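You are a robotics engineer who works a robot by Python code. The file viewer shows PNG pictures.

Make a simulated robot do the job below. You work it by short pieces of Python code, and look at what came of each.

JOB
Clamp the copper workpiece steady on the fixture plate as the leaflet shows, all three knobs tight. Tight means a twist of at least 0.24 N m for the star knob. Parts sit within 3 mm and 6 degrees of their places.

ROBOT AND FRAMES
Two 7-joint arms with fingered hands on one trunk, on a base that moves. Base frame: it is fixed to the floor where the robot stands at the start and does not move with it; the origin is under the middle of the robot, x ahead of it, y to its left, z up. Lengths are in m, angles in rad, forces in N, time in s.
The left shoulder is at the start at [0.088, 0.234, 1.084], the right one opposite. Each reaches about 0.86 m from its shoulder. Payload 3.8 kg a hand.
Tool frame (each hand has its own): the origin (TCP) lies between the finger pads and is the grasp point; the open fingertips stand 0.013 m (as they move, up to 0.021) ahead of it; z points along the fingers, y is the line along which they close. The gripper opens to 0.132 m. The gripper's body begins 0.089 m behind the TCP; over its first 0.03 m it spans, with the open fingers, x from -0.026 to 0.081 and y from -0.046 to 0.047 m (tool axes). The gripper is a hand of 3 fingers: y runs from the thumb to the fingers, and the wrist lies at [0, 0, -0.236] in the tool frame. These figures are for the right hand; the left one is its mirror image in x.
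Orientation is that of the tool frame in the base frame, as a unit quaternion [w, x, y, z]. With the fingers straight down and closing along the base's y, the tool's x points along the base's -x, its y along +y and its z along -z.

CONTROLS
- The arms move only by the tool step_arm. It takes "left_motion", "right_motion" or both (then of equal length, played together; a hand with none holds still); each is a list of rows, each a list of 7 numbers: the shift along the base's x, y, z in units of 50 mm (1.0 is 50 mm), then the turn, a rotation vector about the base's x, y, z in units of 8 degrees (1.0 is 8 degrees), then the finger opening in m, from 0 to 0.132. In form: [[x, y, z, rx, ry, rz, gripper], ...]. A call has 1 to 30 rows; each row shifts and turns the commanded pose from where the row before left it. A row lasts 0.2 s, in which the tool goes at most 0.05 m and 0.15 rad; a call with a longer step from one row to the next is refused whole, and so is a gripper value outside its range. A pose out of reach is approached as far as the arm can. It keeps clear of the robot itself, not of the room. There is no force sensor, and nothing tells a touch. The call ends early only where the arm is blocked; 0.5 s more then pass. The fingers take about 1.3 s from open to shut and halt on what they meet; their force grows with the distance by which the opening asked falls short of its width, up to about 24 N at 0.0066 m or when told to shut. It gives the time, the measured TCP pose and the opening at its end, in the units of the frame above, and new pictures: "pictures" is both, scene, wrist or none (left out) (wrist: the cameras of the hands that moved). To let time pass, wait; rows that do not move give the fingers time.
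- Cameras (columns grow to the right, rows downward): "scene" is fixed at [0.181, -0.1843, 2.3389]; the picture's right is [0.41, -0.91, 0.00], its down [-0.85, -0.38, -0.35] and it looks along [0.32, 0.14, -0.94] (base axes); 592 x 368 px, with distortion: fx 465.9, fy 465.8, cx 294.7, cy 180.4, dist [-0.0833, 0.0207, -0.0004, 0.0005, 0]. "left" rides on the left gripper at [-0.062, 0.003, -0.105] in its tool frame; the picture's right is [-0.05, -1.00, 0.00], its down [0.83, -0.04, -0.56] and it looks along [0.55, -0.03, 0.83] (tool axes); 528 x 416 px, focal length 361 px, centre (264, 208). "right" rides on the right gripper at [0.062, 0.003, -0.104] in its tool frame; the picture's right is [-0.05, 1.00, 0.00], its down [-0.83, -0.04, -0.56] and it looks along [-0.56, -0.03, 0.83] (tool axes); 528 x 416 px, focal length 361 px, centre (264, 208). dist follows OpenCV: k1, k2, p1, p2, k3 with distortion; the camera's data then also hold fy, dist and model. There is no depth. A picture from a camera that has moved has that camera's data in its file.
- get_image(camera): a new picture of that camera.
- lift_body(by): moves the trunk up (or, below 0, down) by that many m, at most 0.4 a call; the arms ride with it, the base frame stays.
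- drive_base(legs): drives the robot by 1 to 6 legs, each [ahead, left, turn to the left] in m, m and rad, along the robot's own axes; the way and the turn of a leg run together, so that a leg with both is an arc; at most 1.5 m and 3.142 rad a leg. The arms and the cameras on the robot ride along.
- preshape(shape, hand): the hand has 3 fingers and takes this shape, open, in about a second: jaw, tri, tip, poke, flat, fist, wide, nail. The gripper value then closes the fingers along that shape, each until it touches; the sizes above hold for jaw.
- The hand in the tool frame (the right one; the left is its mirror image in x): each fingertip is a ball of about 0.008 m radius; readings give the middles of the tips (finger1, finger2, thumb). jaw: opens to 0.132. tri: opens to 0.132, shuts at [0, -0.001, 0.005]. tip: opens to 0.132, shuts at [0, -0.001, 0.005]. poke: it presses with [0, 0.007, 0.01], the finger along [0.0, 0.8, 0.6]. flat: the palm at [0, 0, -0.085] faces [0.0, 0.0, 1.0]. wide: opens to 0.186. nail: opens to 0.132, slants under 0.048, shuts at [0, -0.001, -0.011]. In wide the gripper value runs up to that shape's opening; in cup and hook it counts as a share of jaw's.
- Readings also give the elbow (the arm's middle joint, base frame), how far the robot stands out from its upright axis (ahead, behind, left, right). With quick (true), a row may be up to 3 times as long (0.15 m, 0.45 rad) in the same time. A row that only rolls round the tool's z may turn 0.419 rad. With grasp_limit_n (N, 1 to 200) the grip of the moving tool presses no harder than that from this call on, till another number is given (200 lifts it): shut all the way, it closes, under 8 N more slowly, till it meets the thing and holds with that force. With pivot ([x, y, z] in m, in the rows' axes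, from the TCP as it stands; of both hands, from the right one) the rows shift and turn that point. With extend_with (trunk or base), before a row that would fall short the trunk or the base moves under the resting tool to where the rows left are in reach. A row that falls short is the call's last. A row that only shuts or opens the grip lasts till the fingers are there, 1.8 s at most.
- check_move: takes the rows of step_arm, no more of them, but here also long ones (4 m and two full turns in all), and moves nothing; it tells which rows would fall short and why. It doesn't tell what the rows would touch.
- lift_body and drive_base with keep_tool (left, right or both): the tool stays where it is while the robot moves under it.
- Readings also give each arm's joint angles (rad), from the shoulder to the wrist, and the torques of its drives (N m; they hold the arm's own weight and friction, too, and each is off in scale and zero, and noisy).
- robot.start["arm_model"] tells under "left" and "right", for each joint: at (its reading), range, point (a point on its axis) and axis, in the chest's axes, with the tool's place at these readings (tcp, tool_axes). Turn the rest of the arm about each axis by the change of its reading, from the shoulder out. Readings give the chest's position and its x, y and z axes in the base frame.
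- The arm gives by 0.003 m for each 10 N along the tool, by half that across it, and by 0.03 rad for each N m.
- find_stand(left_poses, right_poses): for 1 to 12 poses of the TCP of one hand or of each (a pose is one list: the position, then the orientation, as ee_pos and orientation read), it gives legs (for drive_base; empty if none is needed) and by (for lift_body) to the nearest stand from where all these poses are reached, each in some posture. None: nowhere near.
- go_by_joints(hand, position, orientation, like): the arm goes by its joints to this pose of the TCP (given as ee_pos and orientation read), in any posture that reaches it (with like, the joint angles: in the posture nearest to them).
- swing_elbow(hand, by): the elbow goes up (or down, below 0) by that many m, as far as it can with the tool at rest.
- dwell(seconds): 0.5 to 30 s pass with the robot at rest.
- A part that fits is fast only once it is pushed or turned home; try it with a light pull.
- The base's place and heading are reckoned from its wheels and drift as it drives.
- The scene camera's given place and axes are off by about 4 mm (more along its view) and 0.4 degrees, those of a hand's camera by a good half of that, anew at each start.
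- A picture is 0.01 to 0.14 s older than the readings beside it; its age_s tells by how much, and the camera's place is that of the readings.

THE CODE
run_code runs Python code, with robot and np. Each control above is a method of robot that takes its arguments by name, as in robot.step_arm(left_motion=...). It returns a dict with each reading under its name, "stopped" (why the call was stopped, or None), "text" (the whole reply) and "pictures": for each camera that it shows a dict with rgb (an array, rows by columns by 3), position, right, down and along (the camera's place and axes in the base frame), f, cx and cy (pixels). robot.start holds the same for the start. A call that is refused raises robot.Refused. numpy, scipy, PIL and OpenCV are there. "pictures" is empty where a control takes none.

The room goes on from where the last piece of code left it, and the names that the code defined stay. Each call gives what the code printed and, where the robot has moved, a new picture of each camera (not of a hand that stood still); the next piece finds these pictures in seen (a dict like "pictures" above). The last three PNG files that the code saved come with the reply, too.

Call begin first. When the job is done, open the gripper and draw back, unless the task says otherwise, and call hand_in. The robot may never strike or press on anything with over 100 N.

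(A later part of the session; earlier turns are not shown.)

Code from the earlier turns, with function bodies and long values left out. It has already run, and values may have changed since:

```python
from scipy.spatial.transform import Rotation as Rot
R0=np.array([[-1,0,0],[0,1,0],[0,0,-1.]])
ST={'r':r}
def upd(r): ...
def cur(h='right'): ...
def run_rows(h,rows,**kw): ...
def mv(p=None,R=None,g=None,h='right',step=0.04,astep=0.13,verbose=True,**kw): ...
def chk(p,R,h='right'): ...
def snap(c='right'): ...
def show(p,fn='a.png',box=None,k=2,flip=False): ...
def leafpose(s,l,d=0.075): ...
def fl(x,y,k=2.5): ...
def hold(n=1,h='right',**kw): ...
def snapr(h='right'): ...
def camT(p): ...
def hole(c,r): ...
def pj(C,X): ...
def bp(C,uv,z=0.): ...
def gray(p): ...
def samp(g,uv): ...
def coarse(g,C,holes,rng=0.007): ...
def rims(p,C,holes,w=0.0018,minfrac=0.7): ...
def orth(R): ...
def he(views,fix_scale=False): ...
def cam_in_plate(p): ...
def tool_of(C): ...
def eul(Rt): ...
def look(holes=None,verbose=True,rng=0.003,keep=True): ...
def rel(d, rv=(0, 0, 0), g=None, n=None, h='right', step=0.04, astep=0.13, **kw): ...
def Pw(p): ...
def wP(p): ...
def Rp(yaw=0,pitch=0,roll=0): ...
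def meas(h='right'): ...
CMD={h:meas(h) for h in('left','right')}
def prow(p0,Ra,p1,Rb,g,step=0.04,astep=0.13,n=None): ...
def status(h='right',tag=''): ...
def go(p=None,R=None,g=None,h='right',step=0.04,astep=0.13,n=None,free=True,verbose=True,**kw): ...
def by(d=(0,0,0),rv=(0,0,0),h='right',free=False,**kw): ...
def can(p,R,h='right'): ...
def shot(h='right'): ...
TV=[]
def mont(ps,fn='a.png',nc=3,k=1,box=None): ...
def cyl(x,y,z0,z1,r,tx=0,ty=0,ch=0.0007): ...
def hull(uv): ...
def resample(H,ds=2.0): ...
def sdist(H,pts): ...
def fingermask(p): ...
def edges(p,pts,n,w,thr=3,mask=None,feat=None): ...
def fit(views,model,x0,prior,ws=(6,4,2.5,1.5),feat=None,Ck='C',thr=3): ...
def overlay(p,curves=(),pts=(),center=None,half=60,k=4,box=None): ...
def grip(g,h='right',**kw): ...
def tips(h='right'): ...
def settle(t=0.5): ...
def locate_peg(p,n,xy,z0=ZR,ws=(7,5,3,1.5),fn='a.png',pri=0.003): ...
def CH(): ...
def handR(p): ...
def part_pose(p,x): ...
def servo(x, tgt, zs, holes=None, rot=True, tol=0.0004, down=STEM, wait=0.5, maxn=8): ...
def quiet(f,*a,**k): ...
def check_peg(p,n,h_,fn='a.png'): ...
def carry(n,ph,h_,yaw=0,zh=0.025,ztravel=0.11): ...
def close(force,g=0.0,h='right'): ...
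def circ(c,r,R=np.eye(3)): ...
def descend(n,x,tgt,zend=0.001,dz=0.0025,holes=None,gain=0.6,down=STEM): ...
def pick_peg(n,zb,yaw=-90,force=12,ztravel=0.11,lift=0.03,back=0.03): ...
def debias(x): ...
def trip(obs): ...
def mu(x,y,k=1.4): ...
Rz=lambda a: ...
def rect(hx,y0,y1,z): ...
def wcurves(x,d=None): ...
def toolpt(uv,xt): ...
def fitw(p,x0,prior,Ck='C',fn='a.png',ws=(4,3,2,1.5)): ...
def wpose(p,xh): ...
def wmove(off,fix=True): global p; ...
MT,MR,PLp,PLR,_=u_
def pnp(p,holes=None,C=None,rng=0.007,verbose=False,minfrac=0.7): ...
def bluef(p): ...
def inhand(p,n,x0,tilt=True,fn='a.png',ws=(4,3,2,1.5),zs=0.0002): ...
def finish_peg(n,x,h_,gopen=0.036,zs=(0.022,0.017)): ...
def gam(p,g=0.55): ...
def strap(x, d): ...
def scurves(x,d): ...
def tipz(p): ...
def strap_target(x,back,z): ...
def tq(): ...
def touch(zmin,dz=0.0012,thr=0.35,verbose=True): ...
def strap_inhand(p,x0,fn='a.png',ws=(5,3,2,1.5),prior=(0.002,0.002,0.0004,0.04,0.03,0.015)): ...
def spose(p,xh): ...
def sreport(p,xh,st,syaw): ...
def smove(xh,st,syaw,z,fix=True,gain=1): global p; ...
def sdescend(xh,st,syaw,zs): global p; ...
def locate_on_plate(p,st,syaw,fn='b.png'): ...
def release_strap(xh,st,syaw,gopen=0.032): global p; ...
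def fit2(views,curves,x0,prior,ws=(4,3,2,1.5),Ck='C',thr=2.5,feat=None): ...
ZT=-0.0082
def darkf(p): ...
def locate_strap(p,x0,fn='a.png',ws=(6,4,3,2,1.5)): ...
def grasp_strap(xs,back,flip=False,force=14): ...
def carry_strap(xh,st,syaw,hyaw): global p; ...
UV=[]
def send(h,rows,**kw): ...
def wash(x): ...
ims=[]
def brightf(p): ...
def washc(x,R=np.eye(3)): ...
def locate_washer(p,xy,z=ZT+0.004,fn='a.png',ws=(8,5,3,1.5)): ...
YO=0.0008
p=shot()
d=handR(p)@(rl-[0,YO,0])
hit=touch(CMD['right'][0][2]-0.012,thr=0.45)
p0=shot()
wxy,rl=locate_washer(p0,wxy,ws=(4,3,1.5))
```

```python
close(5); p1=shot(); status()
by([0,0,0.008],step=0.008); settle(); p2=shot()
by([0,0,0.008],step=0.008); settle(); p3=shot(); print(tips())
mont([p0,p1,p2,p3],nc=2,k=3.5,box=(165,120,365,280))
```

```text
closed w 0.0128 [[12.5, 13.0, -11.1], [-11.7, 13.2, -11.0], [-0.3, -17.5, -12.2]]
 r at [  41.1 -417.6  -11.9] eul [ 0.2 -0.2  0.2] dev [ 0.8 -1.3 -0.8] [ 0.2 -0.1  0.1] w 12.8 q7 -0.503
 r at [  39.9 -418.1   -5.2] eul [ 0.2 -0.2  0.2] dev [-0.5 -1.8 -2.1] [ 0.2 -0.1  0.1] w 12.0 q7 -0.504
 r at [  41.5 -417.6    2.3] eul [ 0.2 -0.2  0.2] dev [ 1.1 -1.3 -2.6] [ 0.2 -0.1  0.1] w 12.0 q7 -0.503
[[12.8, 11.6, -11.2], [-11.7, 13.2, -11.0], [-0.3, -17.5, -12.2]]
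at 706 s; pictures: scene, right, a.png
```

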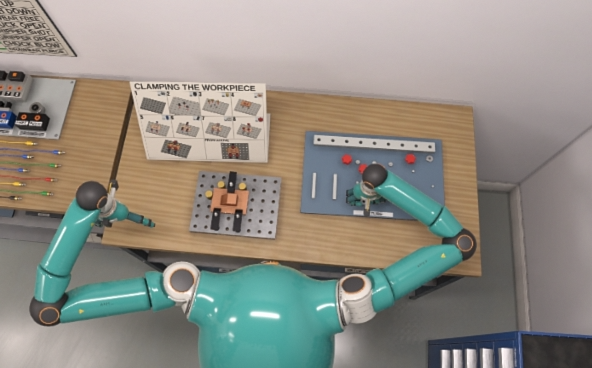

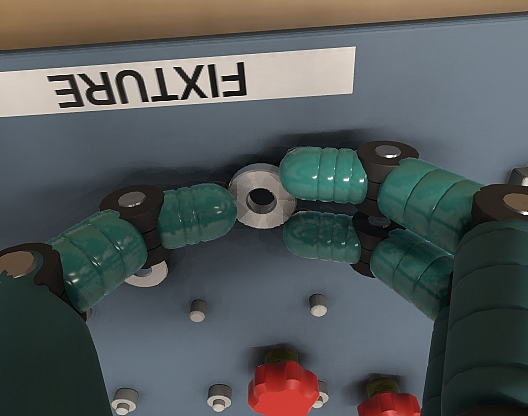

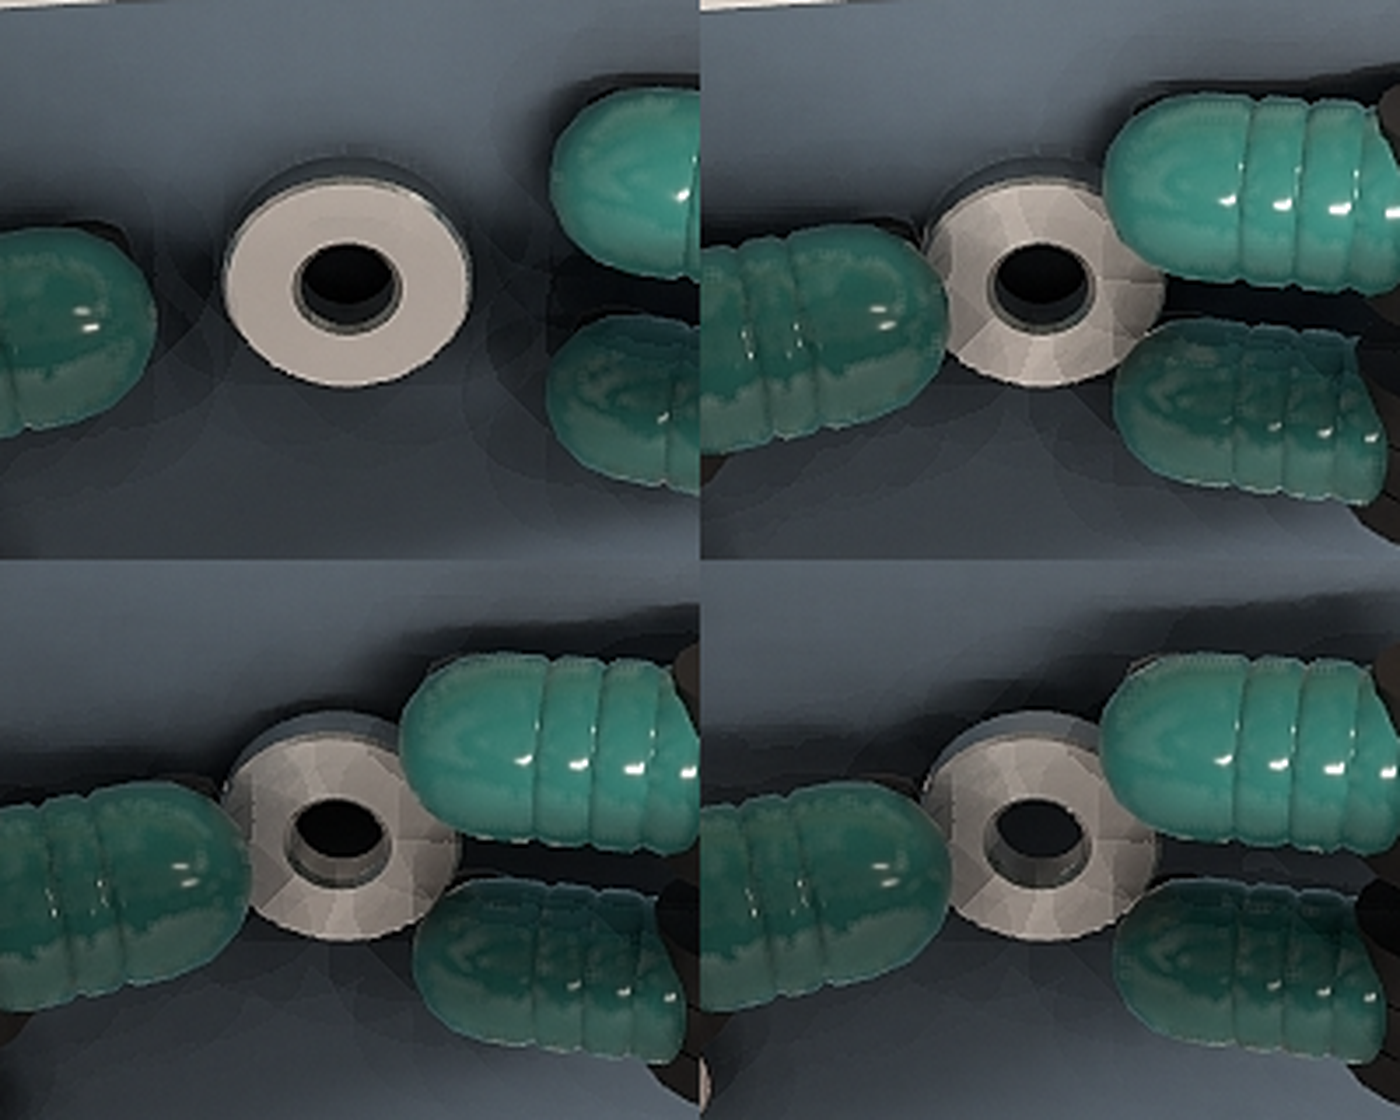

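```python
def washer_inhand(p,x0,fn='a.png',ws=(5,3,2,1.5),zs=0.0001):
    p['H']=CH()
    def cv_(x):
        R=Rot.from_rotvec([x[3],x[4],0]).as_matrix(); c=np.array(x[:3])
        return [(circ(c,0.01155,R),lambda q,n:n[:,1]>0.0),(circ(c-R[:,2]*0.0035,0.012,R),lambda q,n:n[:,1]<-0.5),(circ(c,0.0049,R),lambda q,n:n[:,1]<-0.3)]
    xi=list(x0)+[0,0] if len(x0)==3 else list(x0)
    x,E,m=fit2([p],cv_,xi,[0.003,0.003,zs,0.01,0.02],ws=ws,Ck='H')
    cs=[hull(pj(p['H'],X)) for X,_ in cv_(x)]; p['ov']=overlay(p,cs,E[0],cs[0].mean(0),half=60,k=5)
    if fn: show(p['ov'],fn,k=1)
    print('  washer in hand',np.round(x[:3]*1000,2),np.round(np.degrees(x[3:]),1),round(m,2),[len(e) for e in E[0]]); return x
def carry_washer(xw_,st,hyaw=0):
    global p
    c=CMD['right'][0]; go([c[0],c[1],0.085],step=0.015,verbose=False)
    Rh=Rp(hyaw); t=hole(*st)+[0,0,0.09]-Rh@R0@xw_[:3]
    go(t,Rh,step=0.025,astep=0.08,verbose=False); go(t-[0,0,0.024],step=0.01); settle()
    p=look(); xw_=washer_inhand(p,xw_); wreport(xw_,st); return xw_
def wreport(xw_,st):
    b=p['T'][0]+handR(p)@(xw_[:3]-[0,0,0.004]); print('  washer bottom - stud',np.round((b-hole(*st))*1000,2),'holes',len(p['o']),'tq',tq()[2:4]); return b
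def wsmove(xw_,st,z,gain=1):
    global p
    b=quiet(wreport,xw_,st); d=hole(*st)+[0,0,z]-b; d[:2]*=gain
    by(d,step=0.006,verbose=False); settle(); p=look(verbose=False); return wreport(xw_,st)-hole(*st)
def walign(xw_,st,z=0.0515,tol=0.00045):
    for i in range(7):
        e=wsmove(xw_,st,z+0.0016*(i%2),gain=1 if i==0 else 0.8)
        if np.linalg.norm(e[:2])<tol: break
xw_=washer_inhand(p3,[0.0005,-0.0013,0.0068],fn='b.png')
xw_=carry_washer(xw_,(4,2))
wsmove(xw_,(4,2),0.056); walign(xw_,(4,2)); show(p,'c.png',box=(184,120,344,280),k=5)
```

```text
washer in hand [ 1.04 -1.21  6.76] [0.8 1.3] 0.27 [30, 27, 15]
 r at [52.1 18.9 58.2] eul [ 0.1 -0.2  0.3] dev [ 0.7  0.2 -1. ] [ 0.1 -0.2  0.2] w 11.5 q7 -0.042
  tool(plate) mm [51.63 19.47 59.01] eul [ 0.07 -0.14  0.13] 6 0.05
  washer in hand [ 1.05 -1.62  6.73] [1.6 1.3] 0.33 [30, 23, 18]
  washer bottom - stud [ 0.17  0.35 61.74] holes 6 tq [ 7.34 -0.7 ]
  washer bottom - stud [ 0.28  0.35 55.42] holes 5 tq [ 7.53 -0.55]
  washer bottom - stud [ 0.33 -1.01 51.25] holes 5 tq [ 7.38 -0.39]
  washer bottom - stud [ 0.07  0.97 53.3 ] holes 5 tq [ 7.45 -0.23]
  washer bottom - stud [-0.42 -0.75 51.61] holes 5 tq [ 7.51 -0.35]
  washer bottom - stud [-0.53  0.37 53.06] holes 5 tq [ 7.47 -0.36]
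  washer bottom - stud [ 0.52 -0.7  51.93] holes 5 tq [ 7.37 -0.3 ]
  washer bottom - stud [ 0.51 -0.59 52.96] holes 5 tq [ 7.43 -0.09]
  washer bottom - stud [ 0.42  0.44 50.83] holes 5 tq [ 7.6  -0.29]
at 722 s; pictures: scene, right, b.png, a.png, c.png
```

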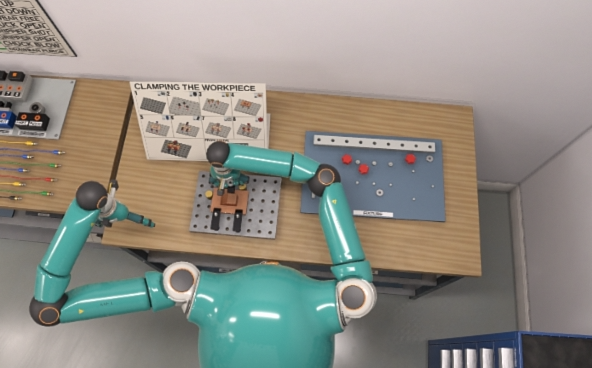

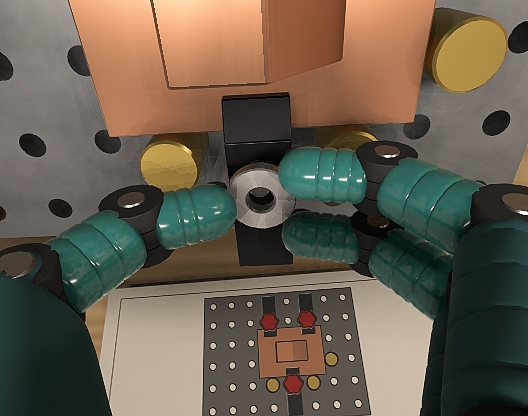

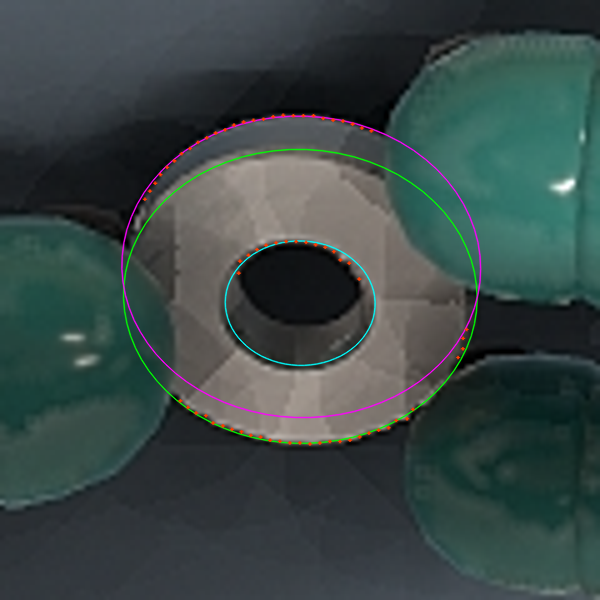

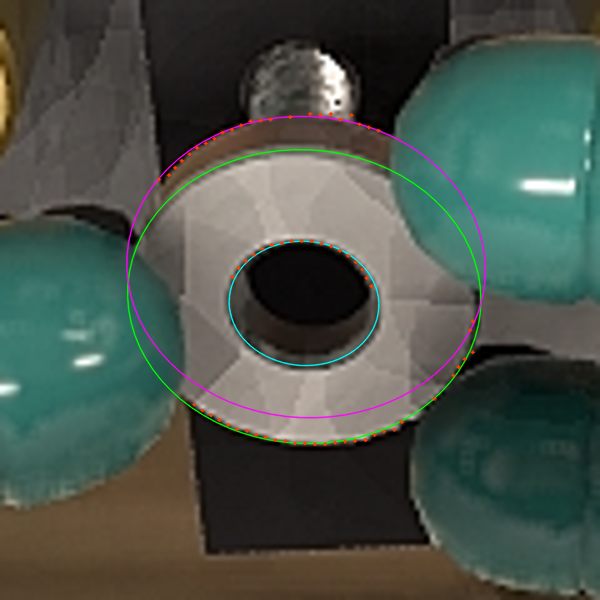

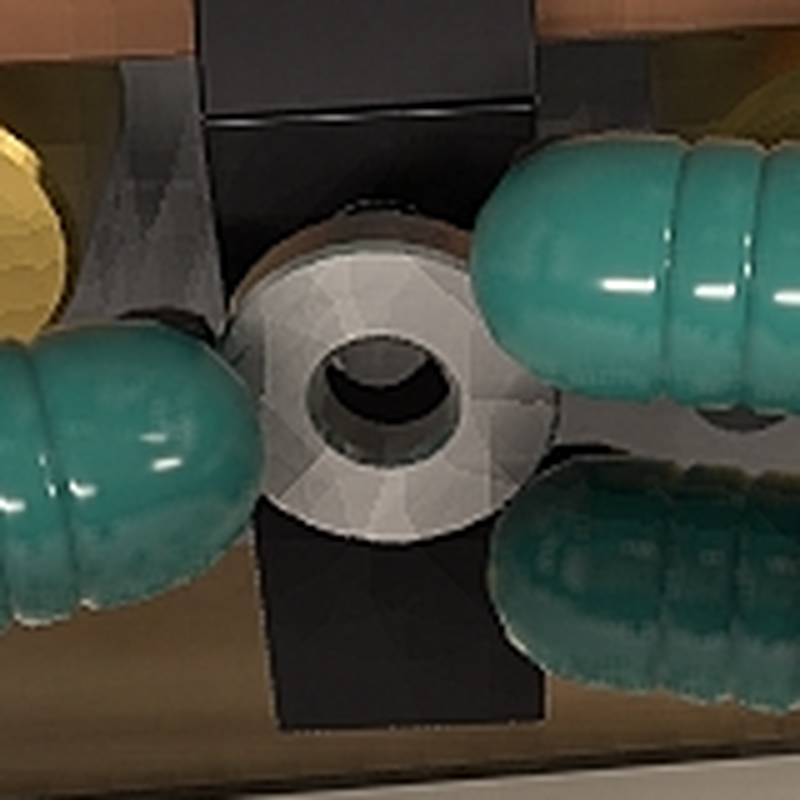

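```python
def wdescend(xw_,st,zs):
    log=[]; xr=quiet(washer_inhand,p,xw_,fn=None,ws=(3,2,1.5)); ok=True
    for z in zs:
        wsmove(xw_,st,z/1000,gain=0.4); log.append(p)
        x2=quiet(washer_inhand,p,xr,fn=None,ws=(4,2,1.5)); d=x2-xr; print('     shift',np.round(d[:2]*1000,2),np.round(np.degrees(d[3:]),1),ST['r']['right_gripper_width'])
        if np.linalg.norm(d[:2])>0.0012: ok=False; print('moved in hand'); break
    mont(log[-6:],nc=3,k=3.5,box=(200,135,330,265)); return ok
ok=wdescend(xw_,(4,2),[48.5,46.8,45,42,39.5,37.5])
```

```text
washer bottom - stud [-0.21  0.42 48.3 ] holes 5 tq [ 7.62 -0.24]
     shift [ 0.04 -0.05] [ 0.2 -0. ] 0.0117
  washer bottom - stud [ 0.68  0.39 46.77] holes 5 tq [ 7.61 -0.25]
     shift [ 0.08 -0.14] [0.3 0. ] 0.0119
  washer bottom - stud [-0.01 -0.57 44.76] holes 5 tq [ 6.96 -0.42]
     shift [ 0.11 -0.06] [0.4 0.1] 0.0119
  washer bottom - stud [-0.01  0.26 41.7 ] holes 5 tq [ 7.83 -0.05]
     shift [ 0.12 -0.09] [0.3 0.2] 0.0119
  washer bottom - stud [ 0.01  0.21 39.7 ] holes 4 tq [ 7.58 -0.29]
     shift [ 0.11 -0.1 ] [0.2 0.2] 0.0119
  washer bottom - stud [-0.27 -0.   37.52] holes 3 tq [7.3  0.32]
     shift [ 0.05 -0.17] [ 0.6 -0.4] 0.0119
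at 728 s; pictures: scene, right, a.png
```

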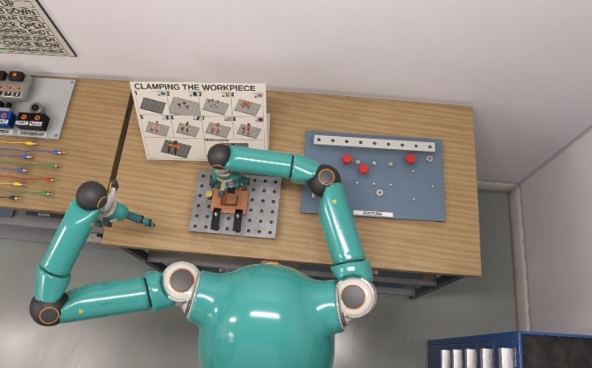

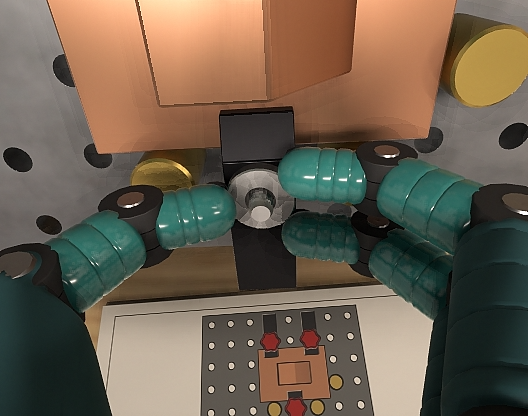

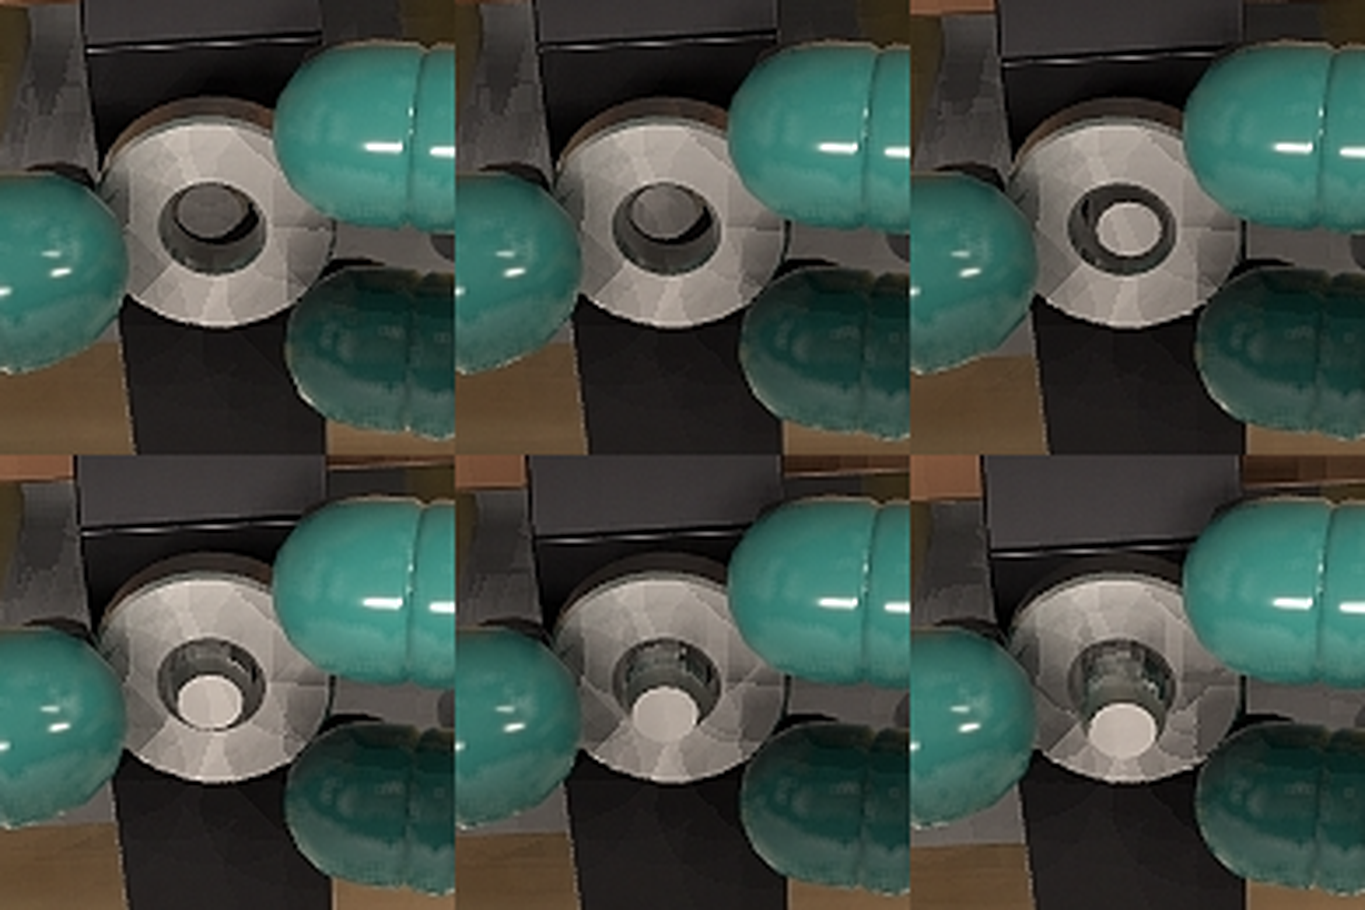

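```python
def release_washer(st):
    global p
    grip(0.035); hold(3); by([0,0,0.025],step=0.008,verbose=False); by([0,0,0.035],step=0.02,verbose=False); settle()
    p=look(); c=hole(*st)+[0,0,0.0405]
    show(overlay(p,[hull(pj(p['C'],circ(c,0.0114)))],[],pj(p['C'],c),half=70,k=5),'b.png',k=1)
def pick_washer(wxy,yaw=0):
    Rh=Rp(yaw); o=Rh@[0,YO,0]
    c=CMD['right'][0]; go([c[0],c[1],max(c[2],0.085)],g=0.035,verbose=False)
    go(np.r_[wxy,0.05]-o,Rh,verbose=False); settle(); p=shot(); wxy,rl=locate_washer(p,wxy,fn='a.png')
    if abs(rl[0])>0.006 or abs(rl[1])>0.006: return None
    by(handR(p)@(rl-[0,YO,-0.014]),step=0.012,verbose=False); settle(); p=shot(); wxy,rl=locate_washer(p,wxy,fn=None,ws=(5,3,1.5))
    by(handR(p)@(rl-[0,YO,-0.002]),step=0.006,verbose=False); settle(); p=shot(); wxy,rl=locate_washer(p,wxy,fn=None,ws=(5,3,1.5))
    by(handR(p)@((rl-[0,YO,0.003])*[0.7,0.7,1]),verbose=False); settle()
    hit=touch(CMD['right'][0][2]-0.008,thr=0.45); print(hit,tips())
    p0=shot(); wxy,rl=locate_washer(p0,wxy,ws=(4,3,1.5),fn=None)
    if not hit or abs(rl[0])>0.002: show(p0['ov'],k=1); return None
    close(5); p1=shot()
    by([0,0,0.016],step=0.008); settle(); p2=shot(); print(tips())
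    mont([p0,p1,p2],'c.png',nc=3,k=2.4,box=(165,120,365,280))
    return washer_inhand(p2,[rl[0],-0.0013,0.0068])
release_washer((4,2))
xw_=pick_washer(np.array([0.0817,-0.4724]),yaw=3)
```

```text
tool(plate) mm [50.98 19.63 94.36] eul [ 0.05 -0.16  0.12] 13 0.05
  washer [  81.4 -472.4] 0.21 77 in hand [ -2.2   3.3 -52.1]
  washer [  81.1 -473.1] 0.29 85 in hand [  1.1  -1.1 -15.3]
  washer [  82.1 -471.9] 0.48 93 in hand [ 0.7  0.6 -3.9]
   cmd z -9.8 meas -9.5 [-0.58  0.55 -0.04  0.37]
   cmd z -11.0 meas -9.5 [-0.07 -0.53 -0.12  0.04]
   cmd z -12.2 meas -11.6 [-0.32 -0.28 -0.83  0.39]
True [[12.3, 25.9, -11.4], [-12.1, 25.4, -11.4], [-0.2, -26.7, -12.3]]
  washer [  81.  -472.6] 0.29 102 in hand [0.2 0.1 7.7]
  closed w 0.0126 [[11.9, 14.1, -9.6], [-11.8, 14.2, -10.3], [-0.5, -17.8, -11.9]]
 r at [  82.2 -472.8    6.4] eul [ 0.1 -0.   3.2] dev [0.7 0.5 2.6] [ 0.1 -0.   0.3] w 12.1 q7 -0.817
[[12.0, 13.5, -10.7], [-11.6, 13.7, -10.0], [-0.6, -18.3, -11.2]]
  washer in hand [ 0.34 -0.57  6.75] [0.6 1.2] 0.17 [32, 27, 17]
at 747 s; pictures: scene, right, b.png, c.png, a.png
```

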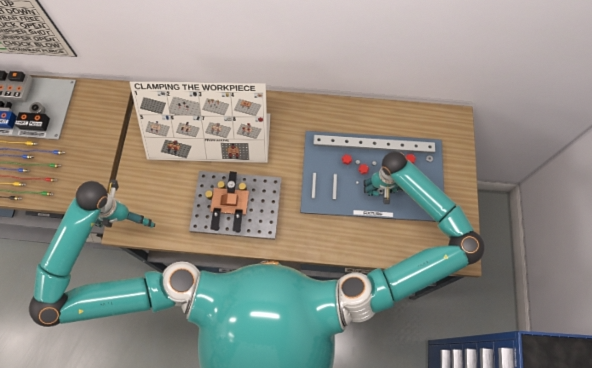

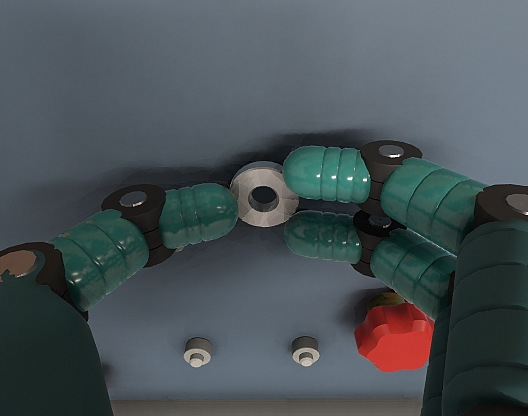

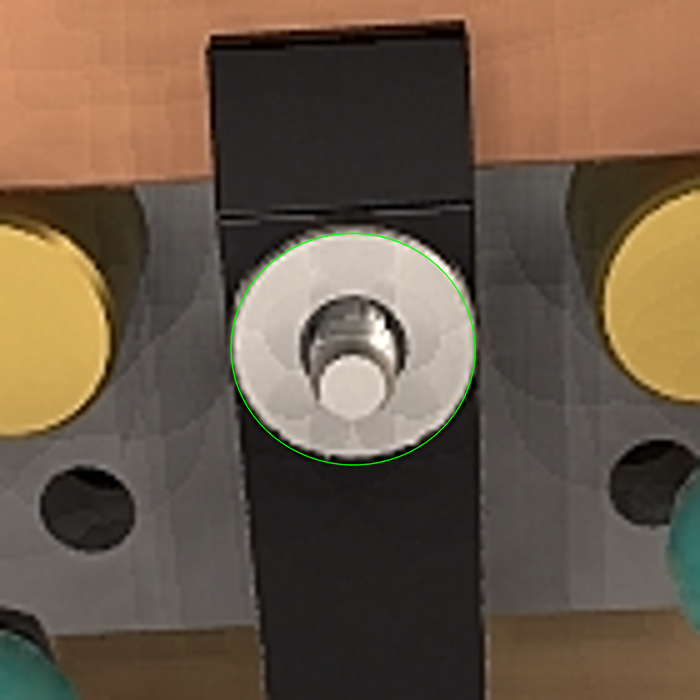

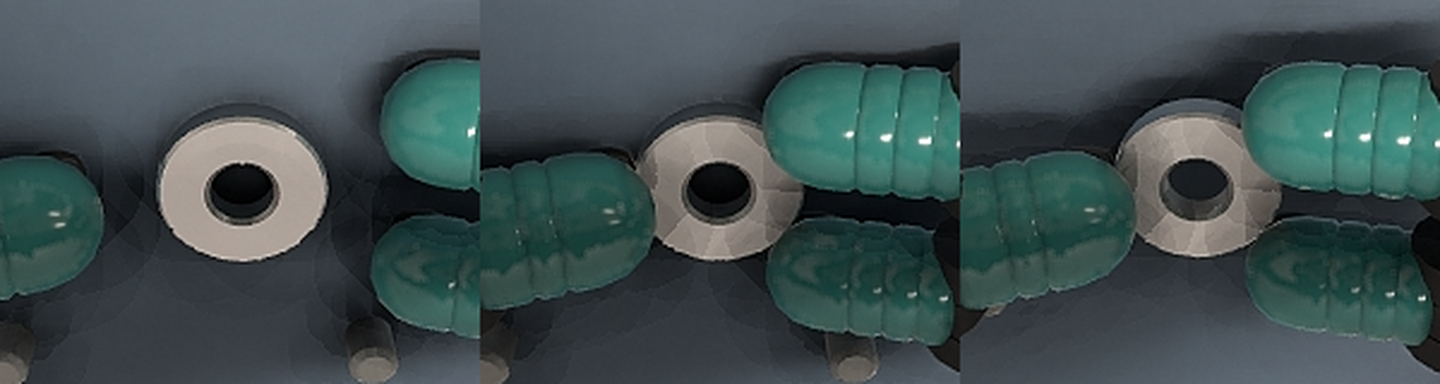

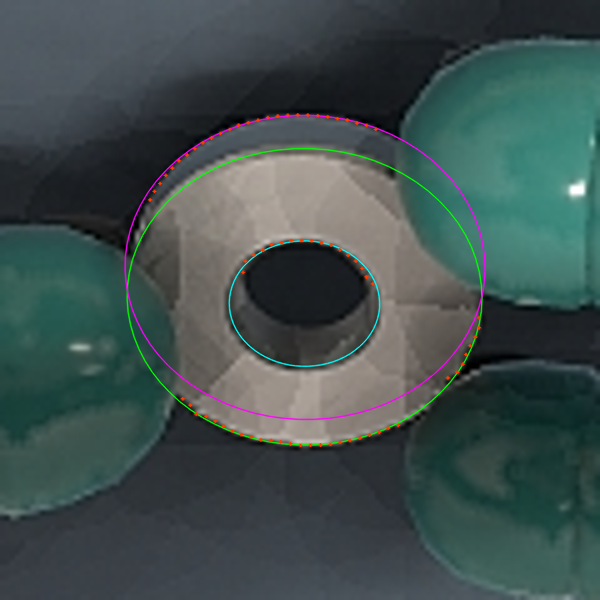

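```python
xw_=carry_washer(xw_,(3,5))
wsmove(xw_,(3,5),0.056); walign(xw_,(3,5),tol=0.0006)
ok=wdescend(xw_,(3,5),[48.5,46.5,44.5,42,39.5,37.5])
```

```text
r at [-53.5  51.8  58. ] eul [-0.1  0.2  0. ] dev [-0.7 -1.3 -1.3] [-0.   0.2  0. ] w 11.4 q7 0.253
  tool(plate) mm [-53.73  53.28  58.7 ] eul [-0.06  0.31  0.07] 9 0.05
  washer in hand [ 0.37 -1.04  6.71] [1.3 3.8] 0.36 [33, 24, 18]
  washer bottom - stud [-0.85 -0.26 61.41] holes 9 tq [ 7.44 -0.62]
  washer bottom - stud [-0.73 -0.35 56.23] holes 9 tq [ 7.78 -0.66]
  washer bottom - stud [ 0.82 -0.2  51.17] holes 8 tq [ 7.61 -0.61]
  washer bottom - stud [ 0.37  0.12 53.63] holes 9 tq [ 7.73 -0.56]
  washer bottom - stud [ 0.61  0.06 48.61] holes 8 tq [ 7.82 -0.68]
     shift [0.   0.17] [ 0.4 -0.7] 0.0113
  washer bottom - stud [-0.04  0.49 46.55] holes 9 tq [ 8.14 -0.31]
     shift [ 0.19 -0.11] [ 0.3 -2.4] 0.0114
  washer bottom - stud [ 0.04  0.35 44.2 ] holes 9 tq [ 7.83 -0.54]
     shift [ 0.13 -0.15] [ 0.5 -1.9] 0.0114
  washer bottom - stud [ 0.08  0.27 42.71] holes 9 tq [ 7.79 -0.54]
     shift [ 0.15 -0.09] [ 0.4 -1.9] 0.0114
  washer bottom - stud [ 0.08  0.26 39.59] holes 9 tq [ 7.97 -0.61]
     shift [ 0.07 -0.28] [ 0.7 -2.2] 0.0114
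  washer bottom - stud [-0.04  0.15 37.79] holes 9 tq [ 7.92 -0.13]
     shift [ 0.17 -0.21] [ 0.6 -1.9] 0.0114
at 765 s; pictures: scene, right, a.png
```

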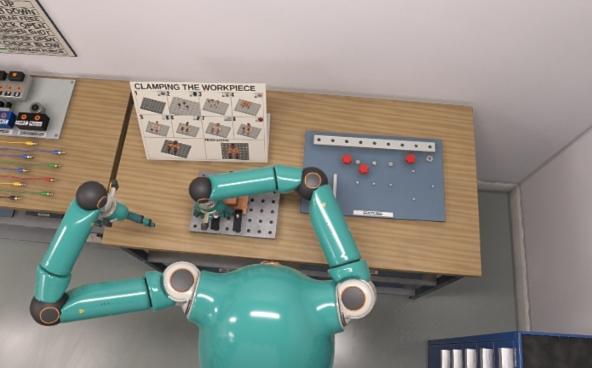

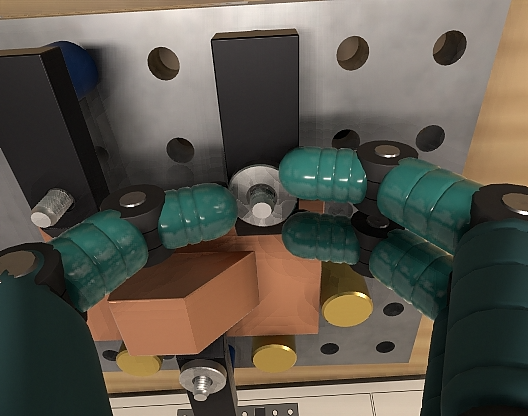

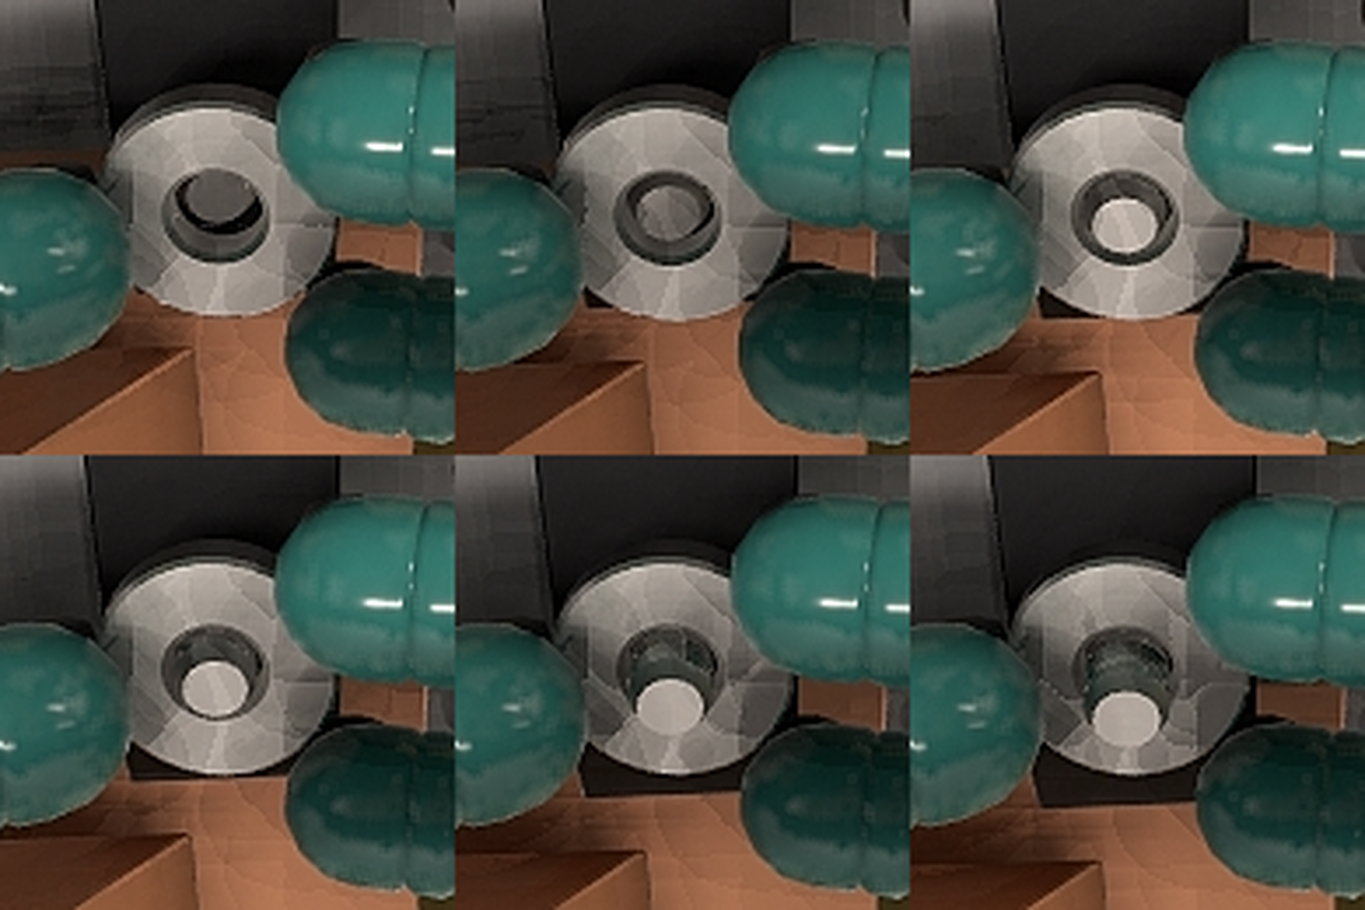

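```python
release_washer((3,5))
go([0.05,-0.3,0.10],Rp(0),verbose=False)
XV=[]
for t,o in [([0.195,-0.62,0.06],(0,0,0)),([0.20,-0.60,0.07],(-90,0,0)),([0.20,-0.63,0.06],(60,0,0))]:
    if can(t,Rp(*o)):
        go(t,Rp(*o),verbose=False); settle(0.8); XV.append(shot())
mont(XV,nc=2,k=1.4)
def nailpt(uv,xt): return toolpt(uv,xt)
print('thumb hubs',toolpt((101,200),0.010),toolpt((2,265),0.011),' finger hubs',toolpt((437,153),0.022))
```

```text
tool(plate) mm [-53.36  53.88  93.62] eul [-0.05  0.34  0.04] 13 0.06
every row is in reach
every row is in reach
every row is in reach
thumb hubs [ 10.     -46.0055 -20.0838] [ 11.     -57.4291 -47.2365]  finger hubs [ 22.      43.5159 -24.6758]
at 784 s; pictures: scene, right, b.png, a.png
```

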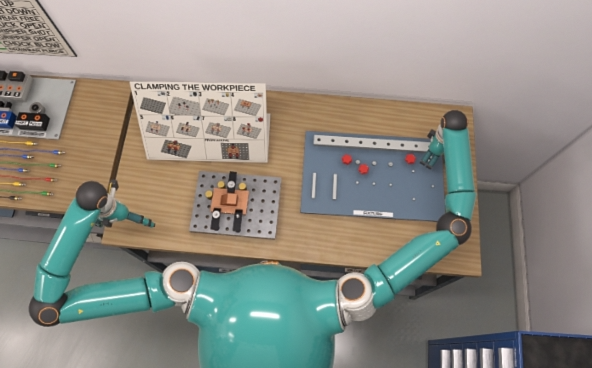

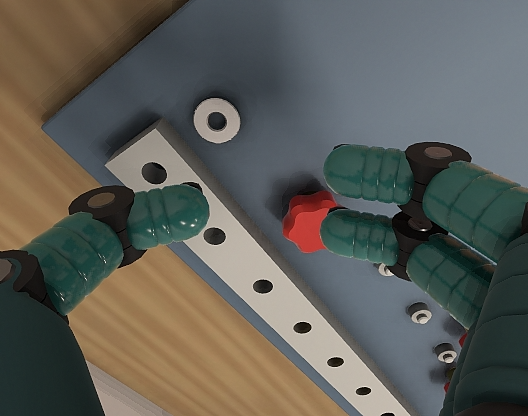

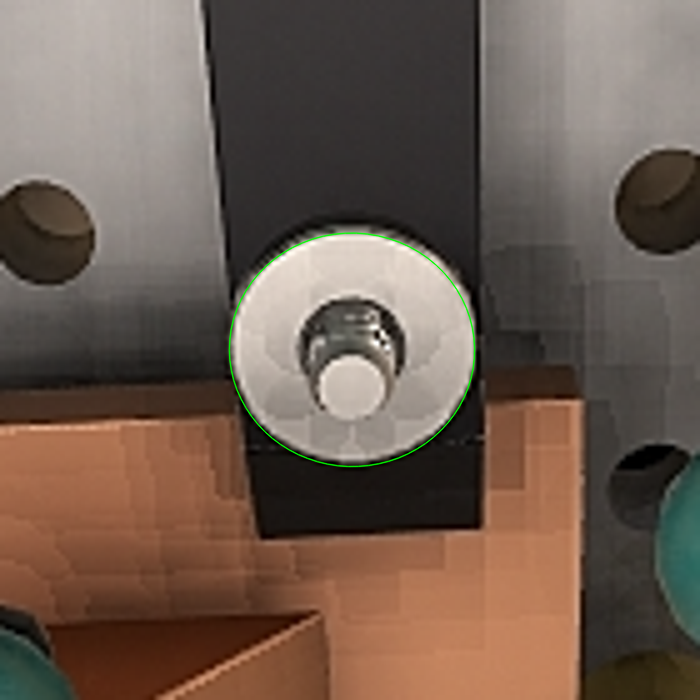

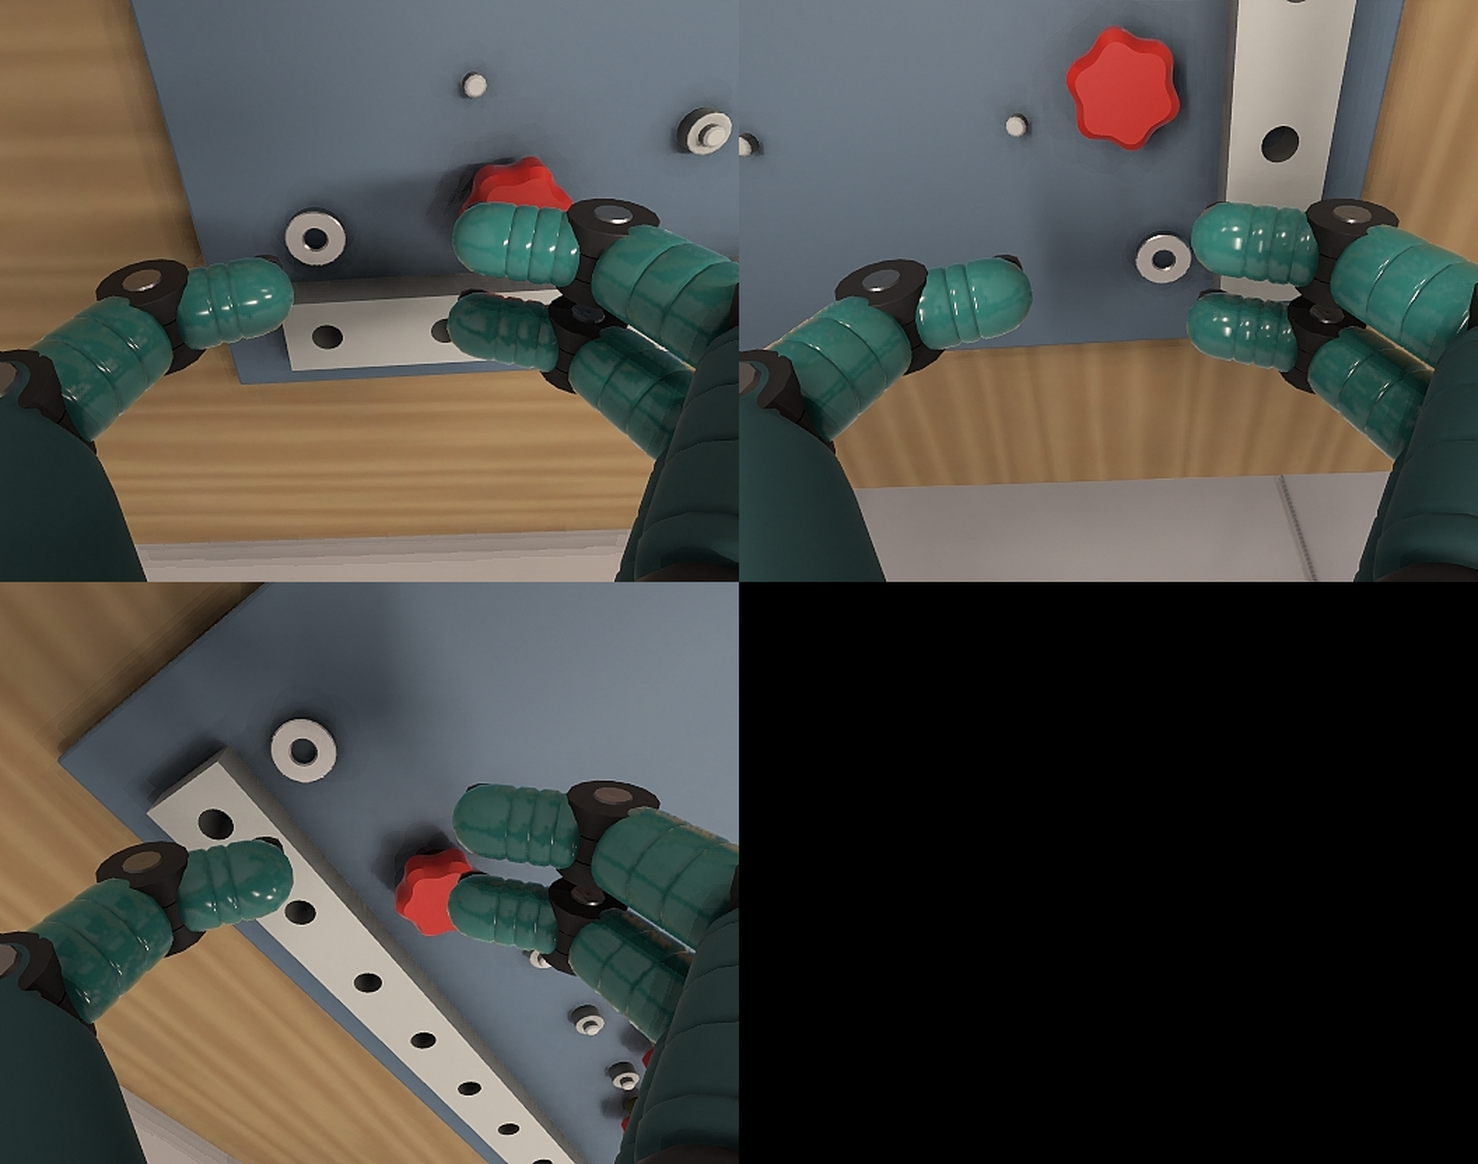

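```python
w3=np.mean([locate_washer(v,bp(v['C'],mu(*uv),ZT+0.004)[:2],fn=None)[0] for v,uv in zip(XV,[(315,238),(1163,258),(304,750)])],0); print(w3)
for uv in [(219,762),(149,812),(400,955)]: print('rack',bp(XV[2]['C'],mu(*uv),0.0078)*1000)
for uv in [(1221,291),(1237,5)]: print('rack',bp(XV[1]['C'],mu(*uv),0.0078)*1000)
for uv in [(60,760),(265,583)]: print('tray edge',bp(XV[2]['C'],mu(*uv),ZT)*1000)
X,e=trip([(XV[1],mu(1123,89)),(TV[2],(283,126)),(TV[3],(279,151))]); print('knob',X*1000,e*1000)
print(bp(XV[1]['C'],mu(1113,27),X[2])*1000,bp(XV[1]['C'],mu(1133,149),X[2])*1000)
print('pin',bp(XV[1]['C'],mu(1016,126),0)*1000)
KN3=X
```

```text
washer [ 220.1 -642.6] 0.16 64 in hand [ 26.8 -22.5 -64.8]
  washer [ 221.  -642.2] 0.19 53 in hand [ 44.1  20.  -75. ]
  washer [ 220.2 -641.9] 0.14 72 in hand [ -0.8 -23.6 -64.6]
[ 0.2204 -0.6423]
rack [ 241.6984 -657.1515    7.8   ]
rack [ 274.7945 -656.8141    7.8   ]
rack [ 236.3159 -550.9021    7.8   ]
rack [ 243.188  -651.0695    7.8   ]
rack [ 240.5318 -550.2214    7.8   ]
tray edge [ 297.0036 -686.5699   -8.2   ]
tray edge [ 199.0875 -689.1677   -8.2   ]
knob [ 206.436  -570.802    12.1877] [0.1149 0.2153 0.211 ]
[ 204.0452 -553.6341   12.1877] [ 208.9911 -589.8479   12.1877]
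pin [ 169.1837 -583.7264    0.    ]
at 784 s; pictures: none, as the robot has not moved
```

```python
go([0.19,-0.62,0.07],Rp(-60),g=0.031,verbose=False); go([0.20,-0.63,0.06],Rp(-130),verbose=False)
Rh=Rp(170); o=Rh@[0,YO,0]; wxy=w3
if can(np.r_[wxy,0.045]-o,Rh):
    go(np.r_[wxy,0.045]-o,Rh); settle(); p=shot(); wxy,rl=locate_washer(p,wxy,fn=None)
    by(handR(p)@(rl-[0,YO,-0.024]),step=0.012); settle(); p=shot(); wxy,rl=locate_washer(p,wxy,fn=None,ws=(5,3,1.5)); pa=p
    by(handR(p)@(rl-[0,YO,-0.012]),step=0.006); settle(); p=shot(); wxy,rl=locate_washer(p,wxy,fn=None,ws=(5,3,1.5)); print(tips(),tq())
    mont([pa,p],nc=2,k=1.5)
```

```text
every row is in reach
 r at [ 221.  -640.2   44.7] eul [  0.1  -0.2 169.8] dev [ 0.4  1.2 -0.3] [-0.1  0.3 -0.2] w 31.2 q7 1.77
  washer [ 218.7 -642.2] 0.39 76 in hand [  2.4   1.7 -49.9]
 r at [ 219.3 -641.9   20.4] eul [ -0.   -0.1 169.9] dev [ 1.3 -0.2  1.3] [ 0.   0.1 -0.1] w 31.2 q7 1.789
  washer [ 219.3 -643. ] 0.48 87 in hand [ -0.2   1.  -24.8]
 r at [ 220.4 -641.1    5.4] eul [ -0.   -0.1 170. ] dev [ 2.2  0.8 -0.9] [0.  0.1 0. ] w 31.2 q7 1.789
  washer [ 220.5 -642.3] 0.33 87 in hand [ -0.1  -0.2 -10.4]
[[12.3, 24.4, -10.2], [-11.7, 23.8, -11.1], [-0.1, -25.2, -12.6]] [13.45  9.77  6.29 -0.32  0.07 -0.06 -0.04]
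at 796 s; pictures: scene, right, a.png
```

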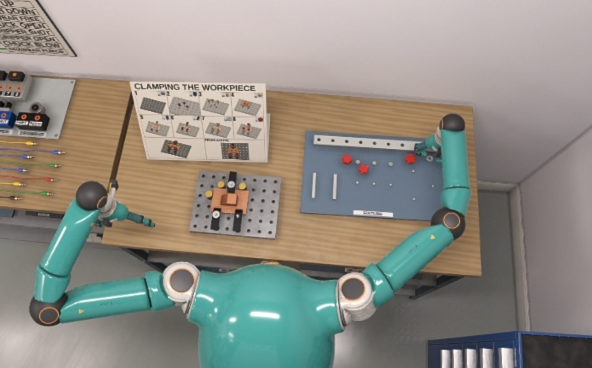

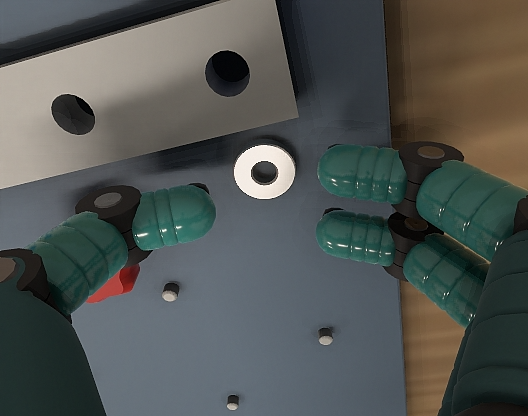

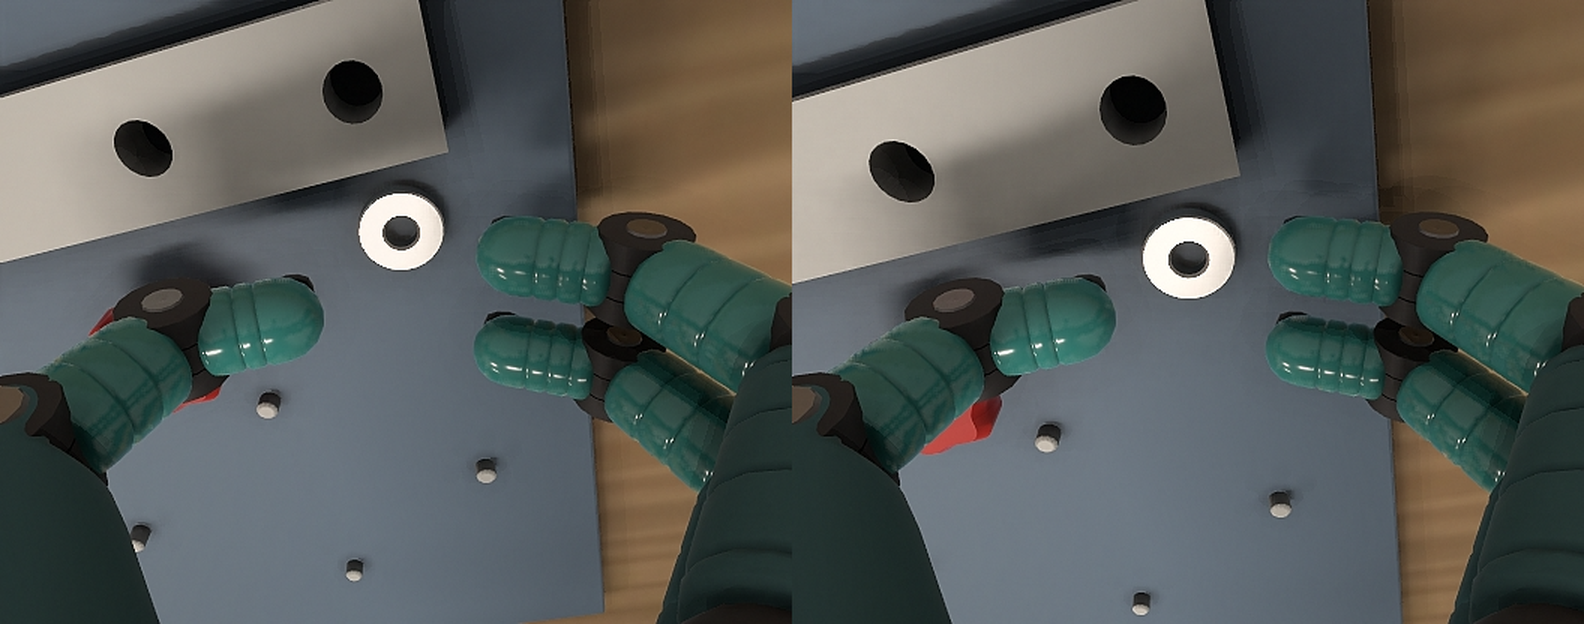

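```python
hit=touch(CMD['right'][0][2]-0.0115,dz=0.002,thr=0.4); pa=shot(); wxy,rl=locate_washer(pa,wxy,fn=None,ws=(5,3,1.5))
if not hit:
    hit=touch(CMD['right'][0][2]-0.007,thr=0.4)
p0=shot(); wxy,rl=locate_washer(p0,wxy,fn=None,ws=(5,3,1.5)); print(hit,tips())
mont([pa,p0],nc=2,k=1.5)
```

```text
cmd z 4.3 meas 4.9 [-0.37  0.01  0.1   0.23]
   cmd z 2.3 meas 1.5 [ 0.12 -0.2  -0.08  0.04]
   cmd z 0.3 meas 0.4 [-0.17  0.5   0.18 -0.17]
   cmd z -1.7 meas -1.3 [ 0.   -0.47  0.14 -0.06]
   cmd z -3.7 meas -2.1 [0.16 0.   0.12 0.11]
   cmd z -5.7 meas -5.4 [ 0.02  0.14 -0.23 -0.04]
  washer [ 219.3 -642.1] 0.52 98 in hand [0.3 1.5 1.3]
   cmd z -6.9 meas -5.5 [-0.05 -0.2   0.19  0.11]
   cmd z -8.1 meas -8.0 [-0.12 -0.2   0.04 -0.03]
   cmd z -9.3 meas -8.3 [ 0.09 -0.24  0.13 -0.15]
   cmd z -10.5 meas -8.5 [-0.07 -0.23  0.04  0.02]
   cmd z -11.7 meas -12.2 [-0.23 -0.63 -0.2  -0.09]
   cmd z -12.9 meas -11.8 [-0.73 -1.52 -0.75  0.29]
  washer [ 219.6 -642.2] 0.34 94 in hand [1.2 0.4 7.7]
True [[12.1, 23.7, -10.4], [-11.3, 23.0, -10.4], [-0.1, -25.2, -12.6]]
at 808 s; pictures: scene, right, a.png
```

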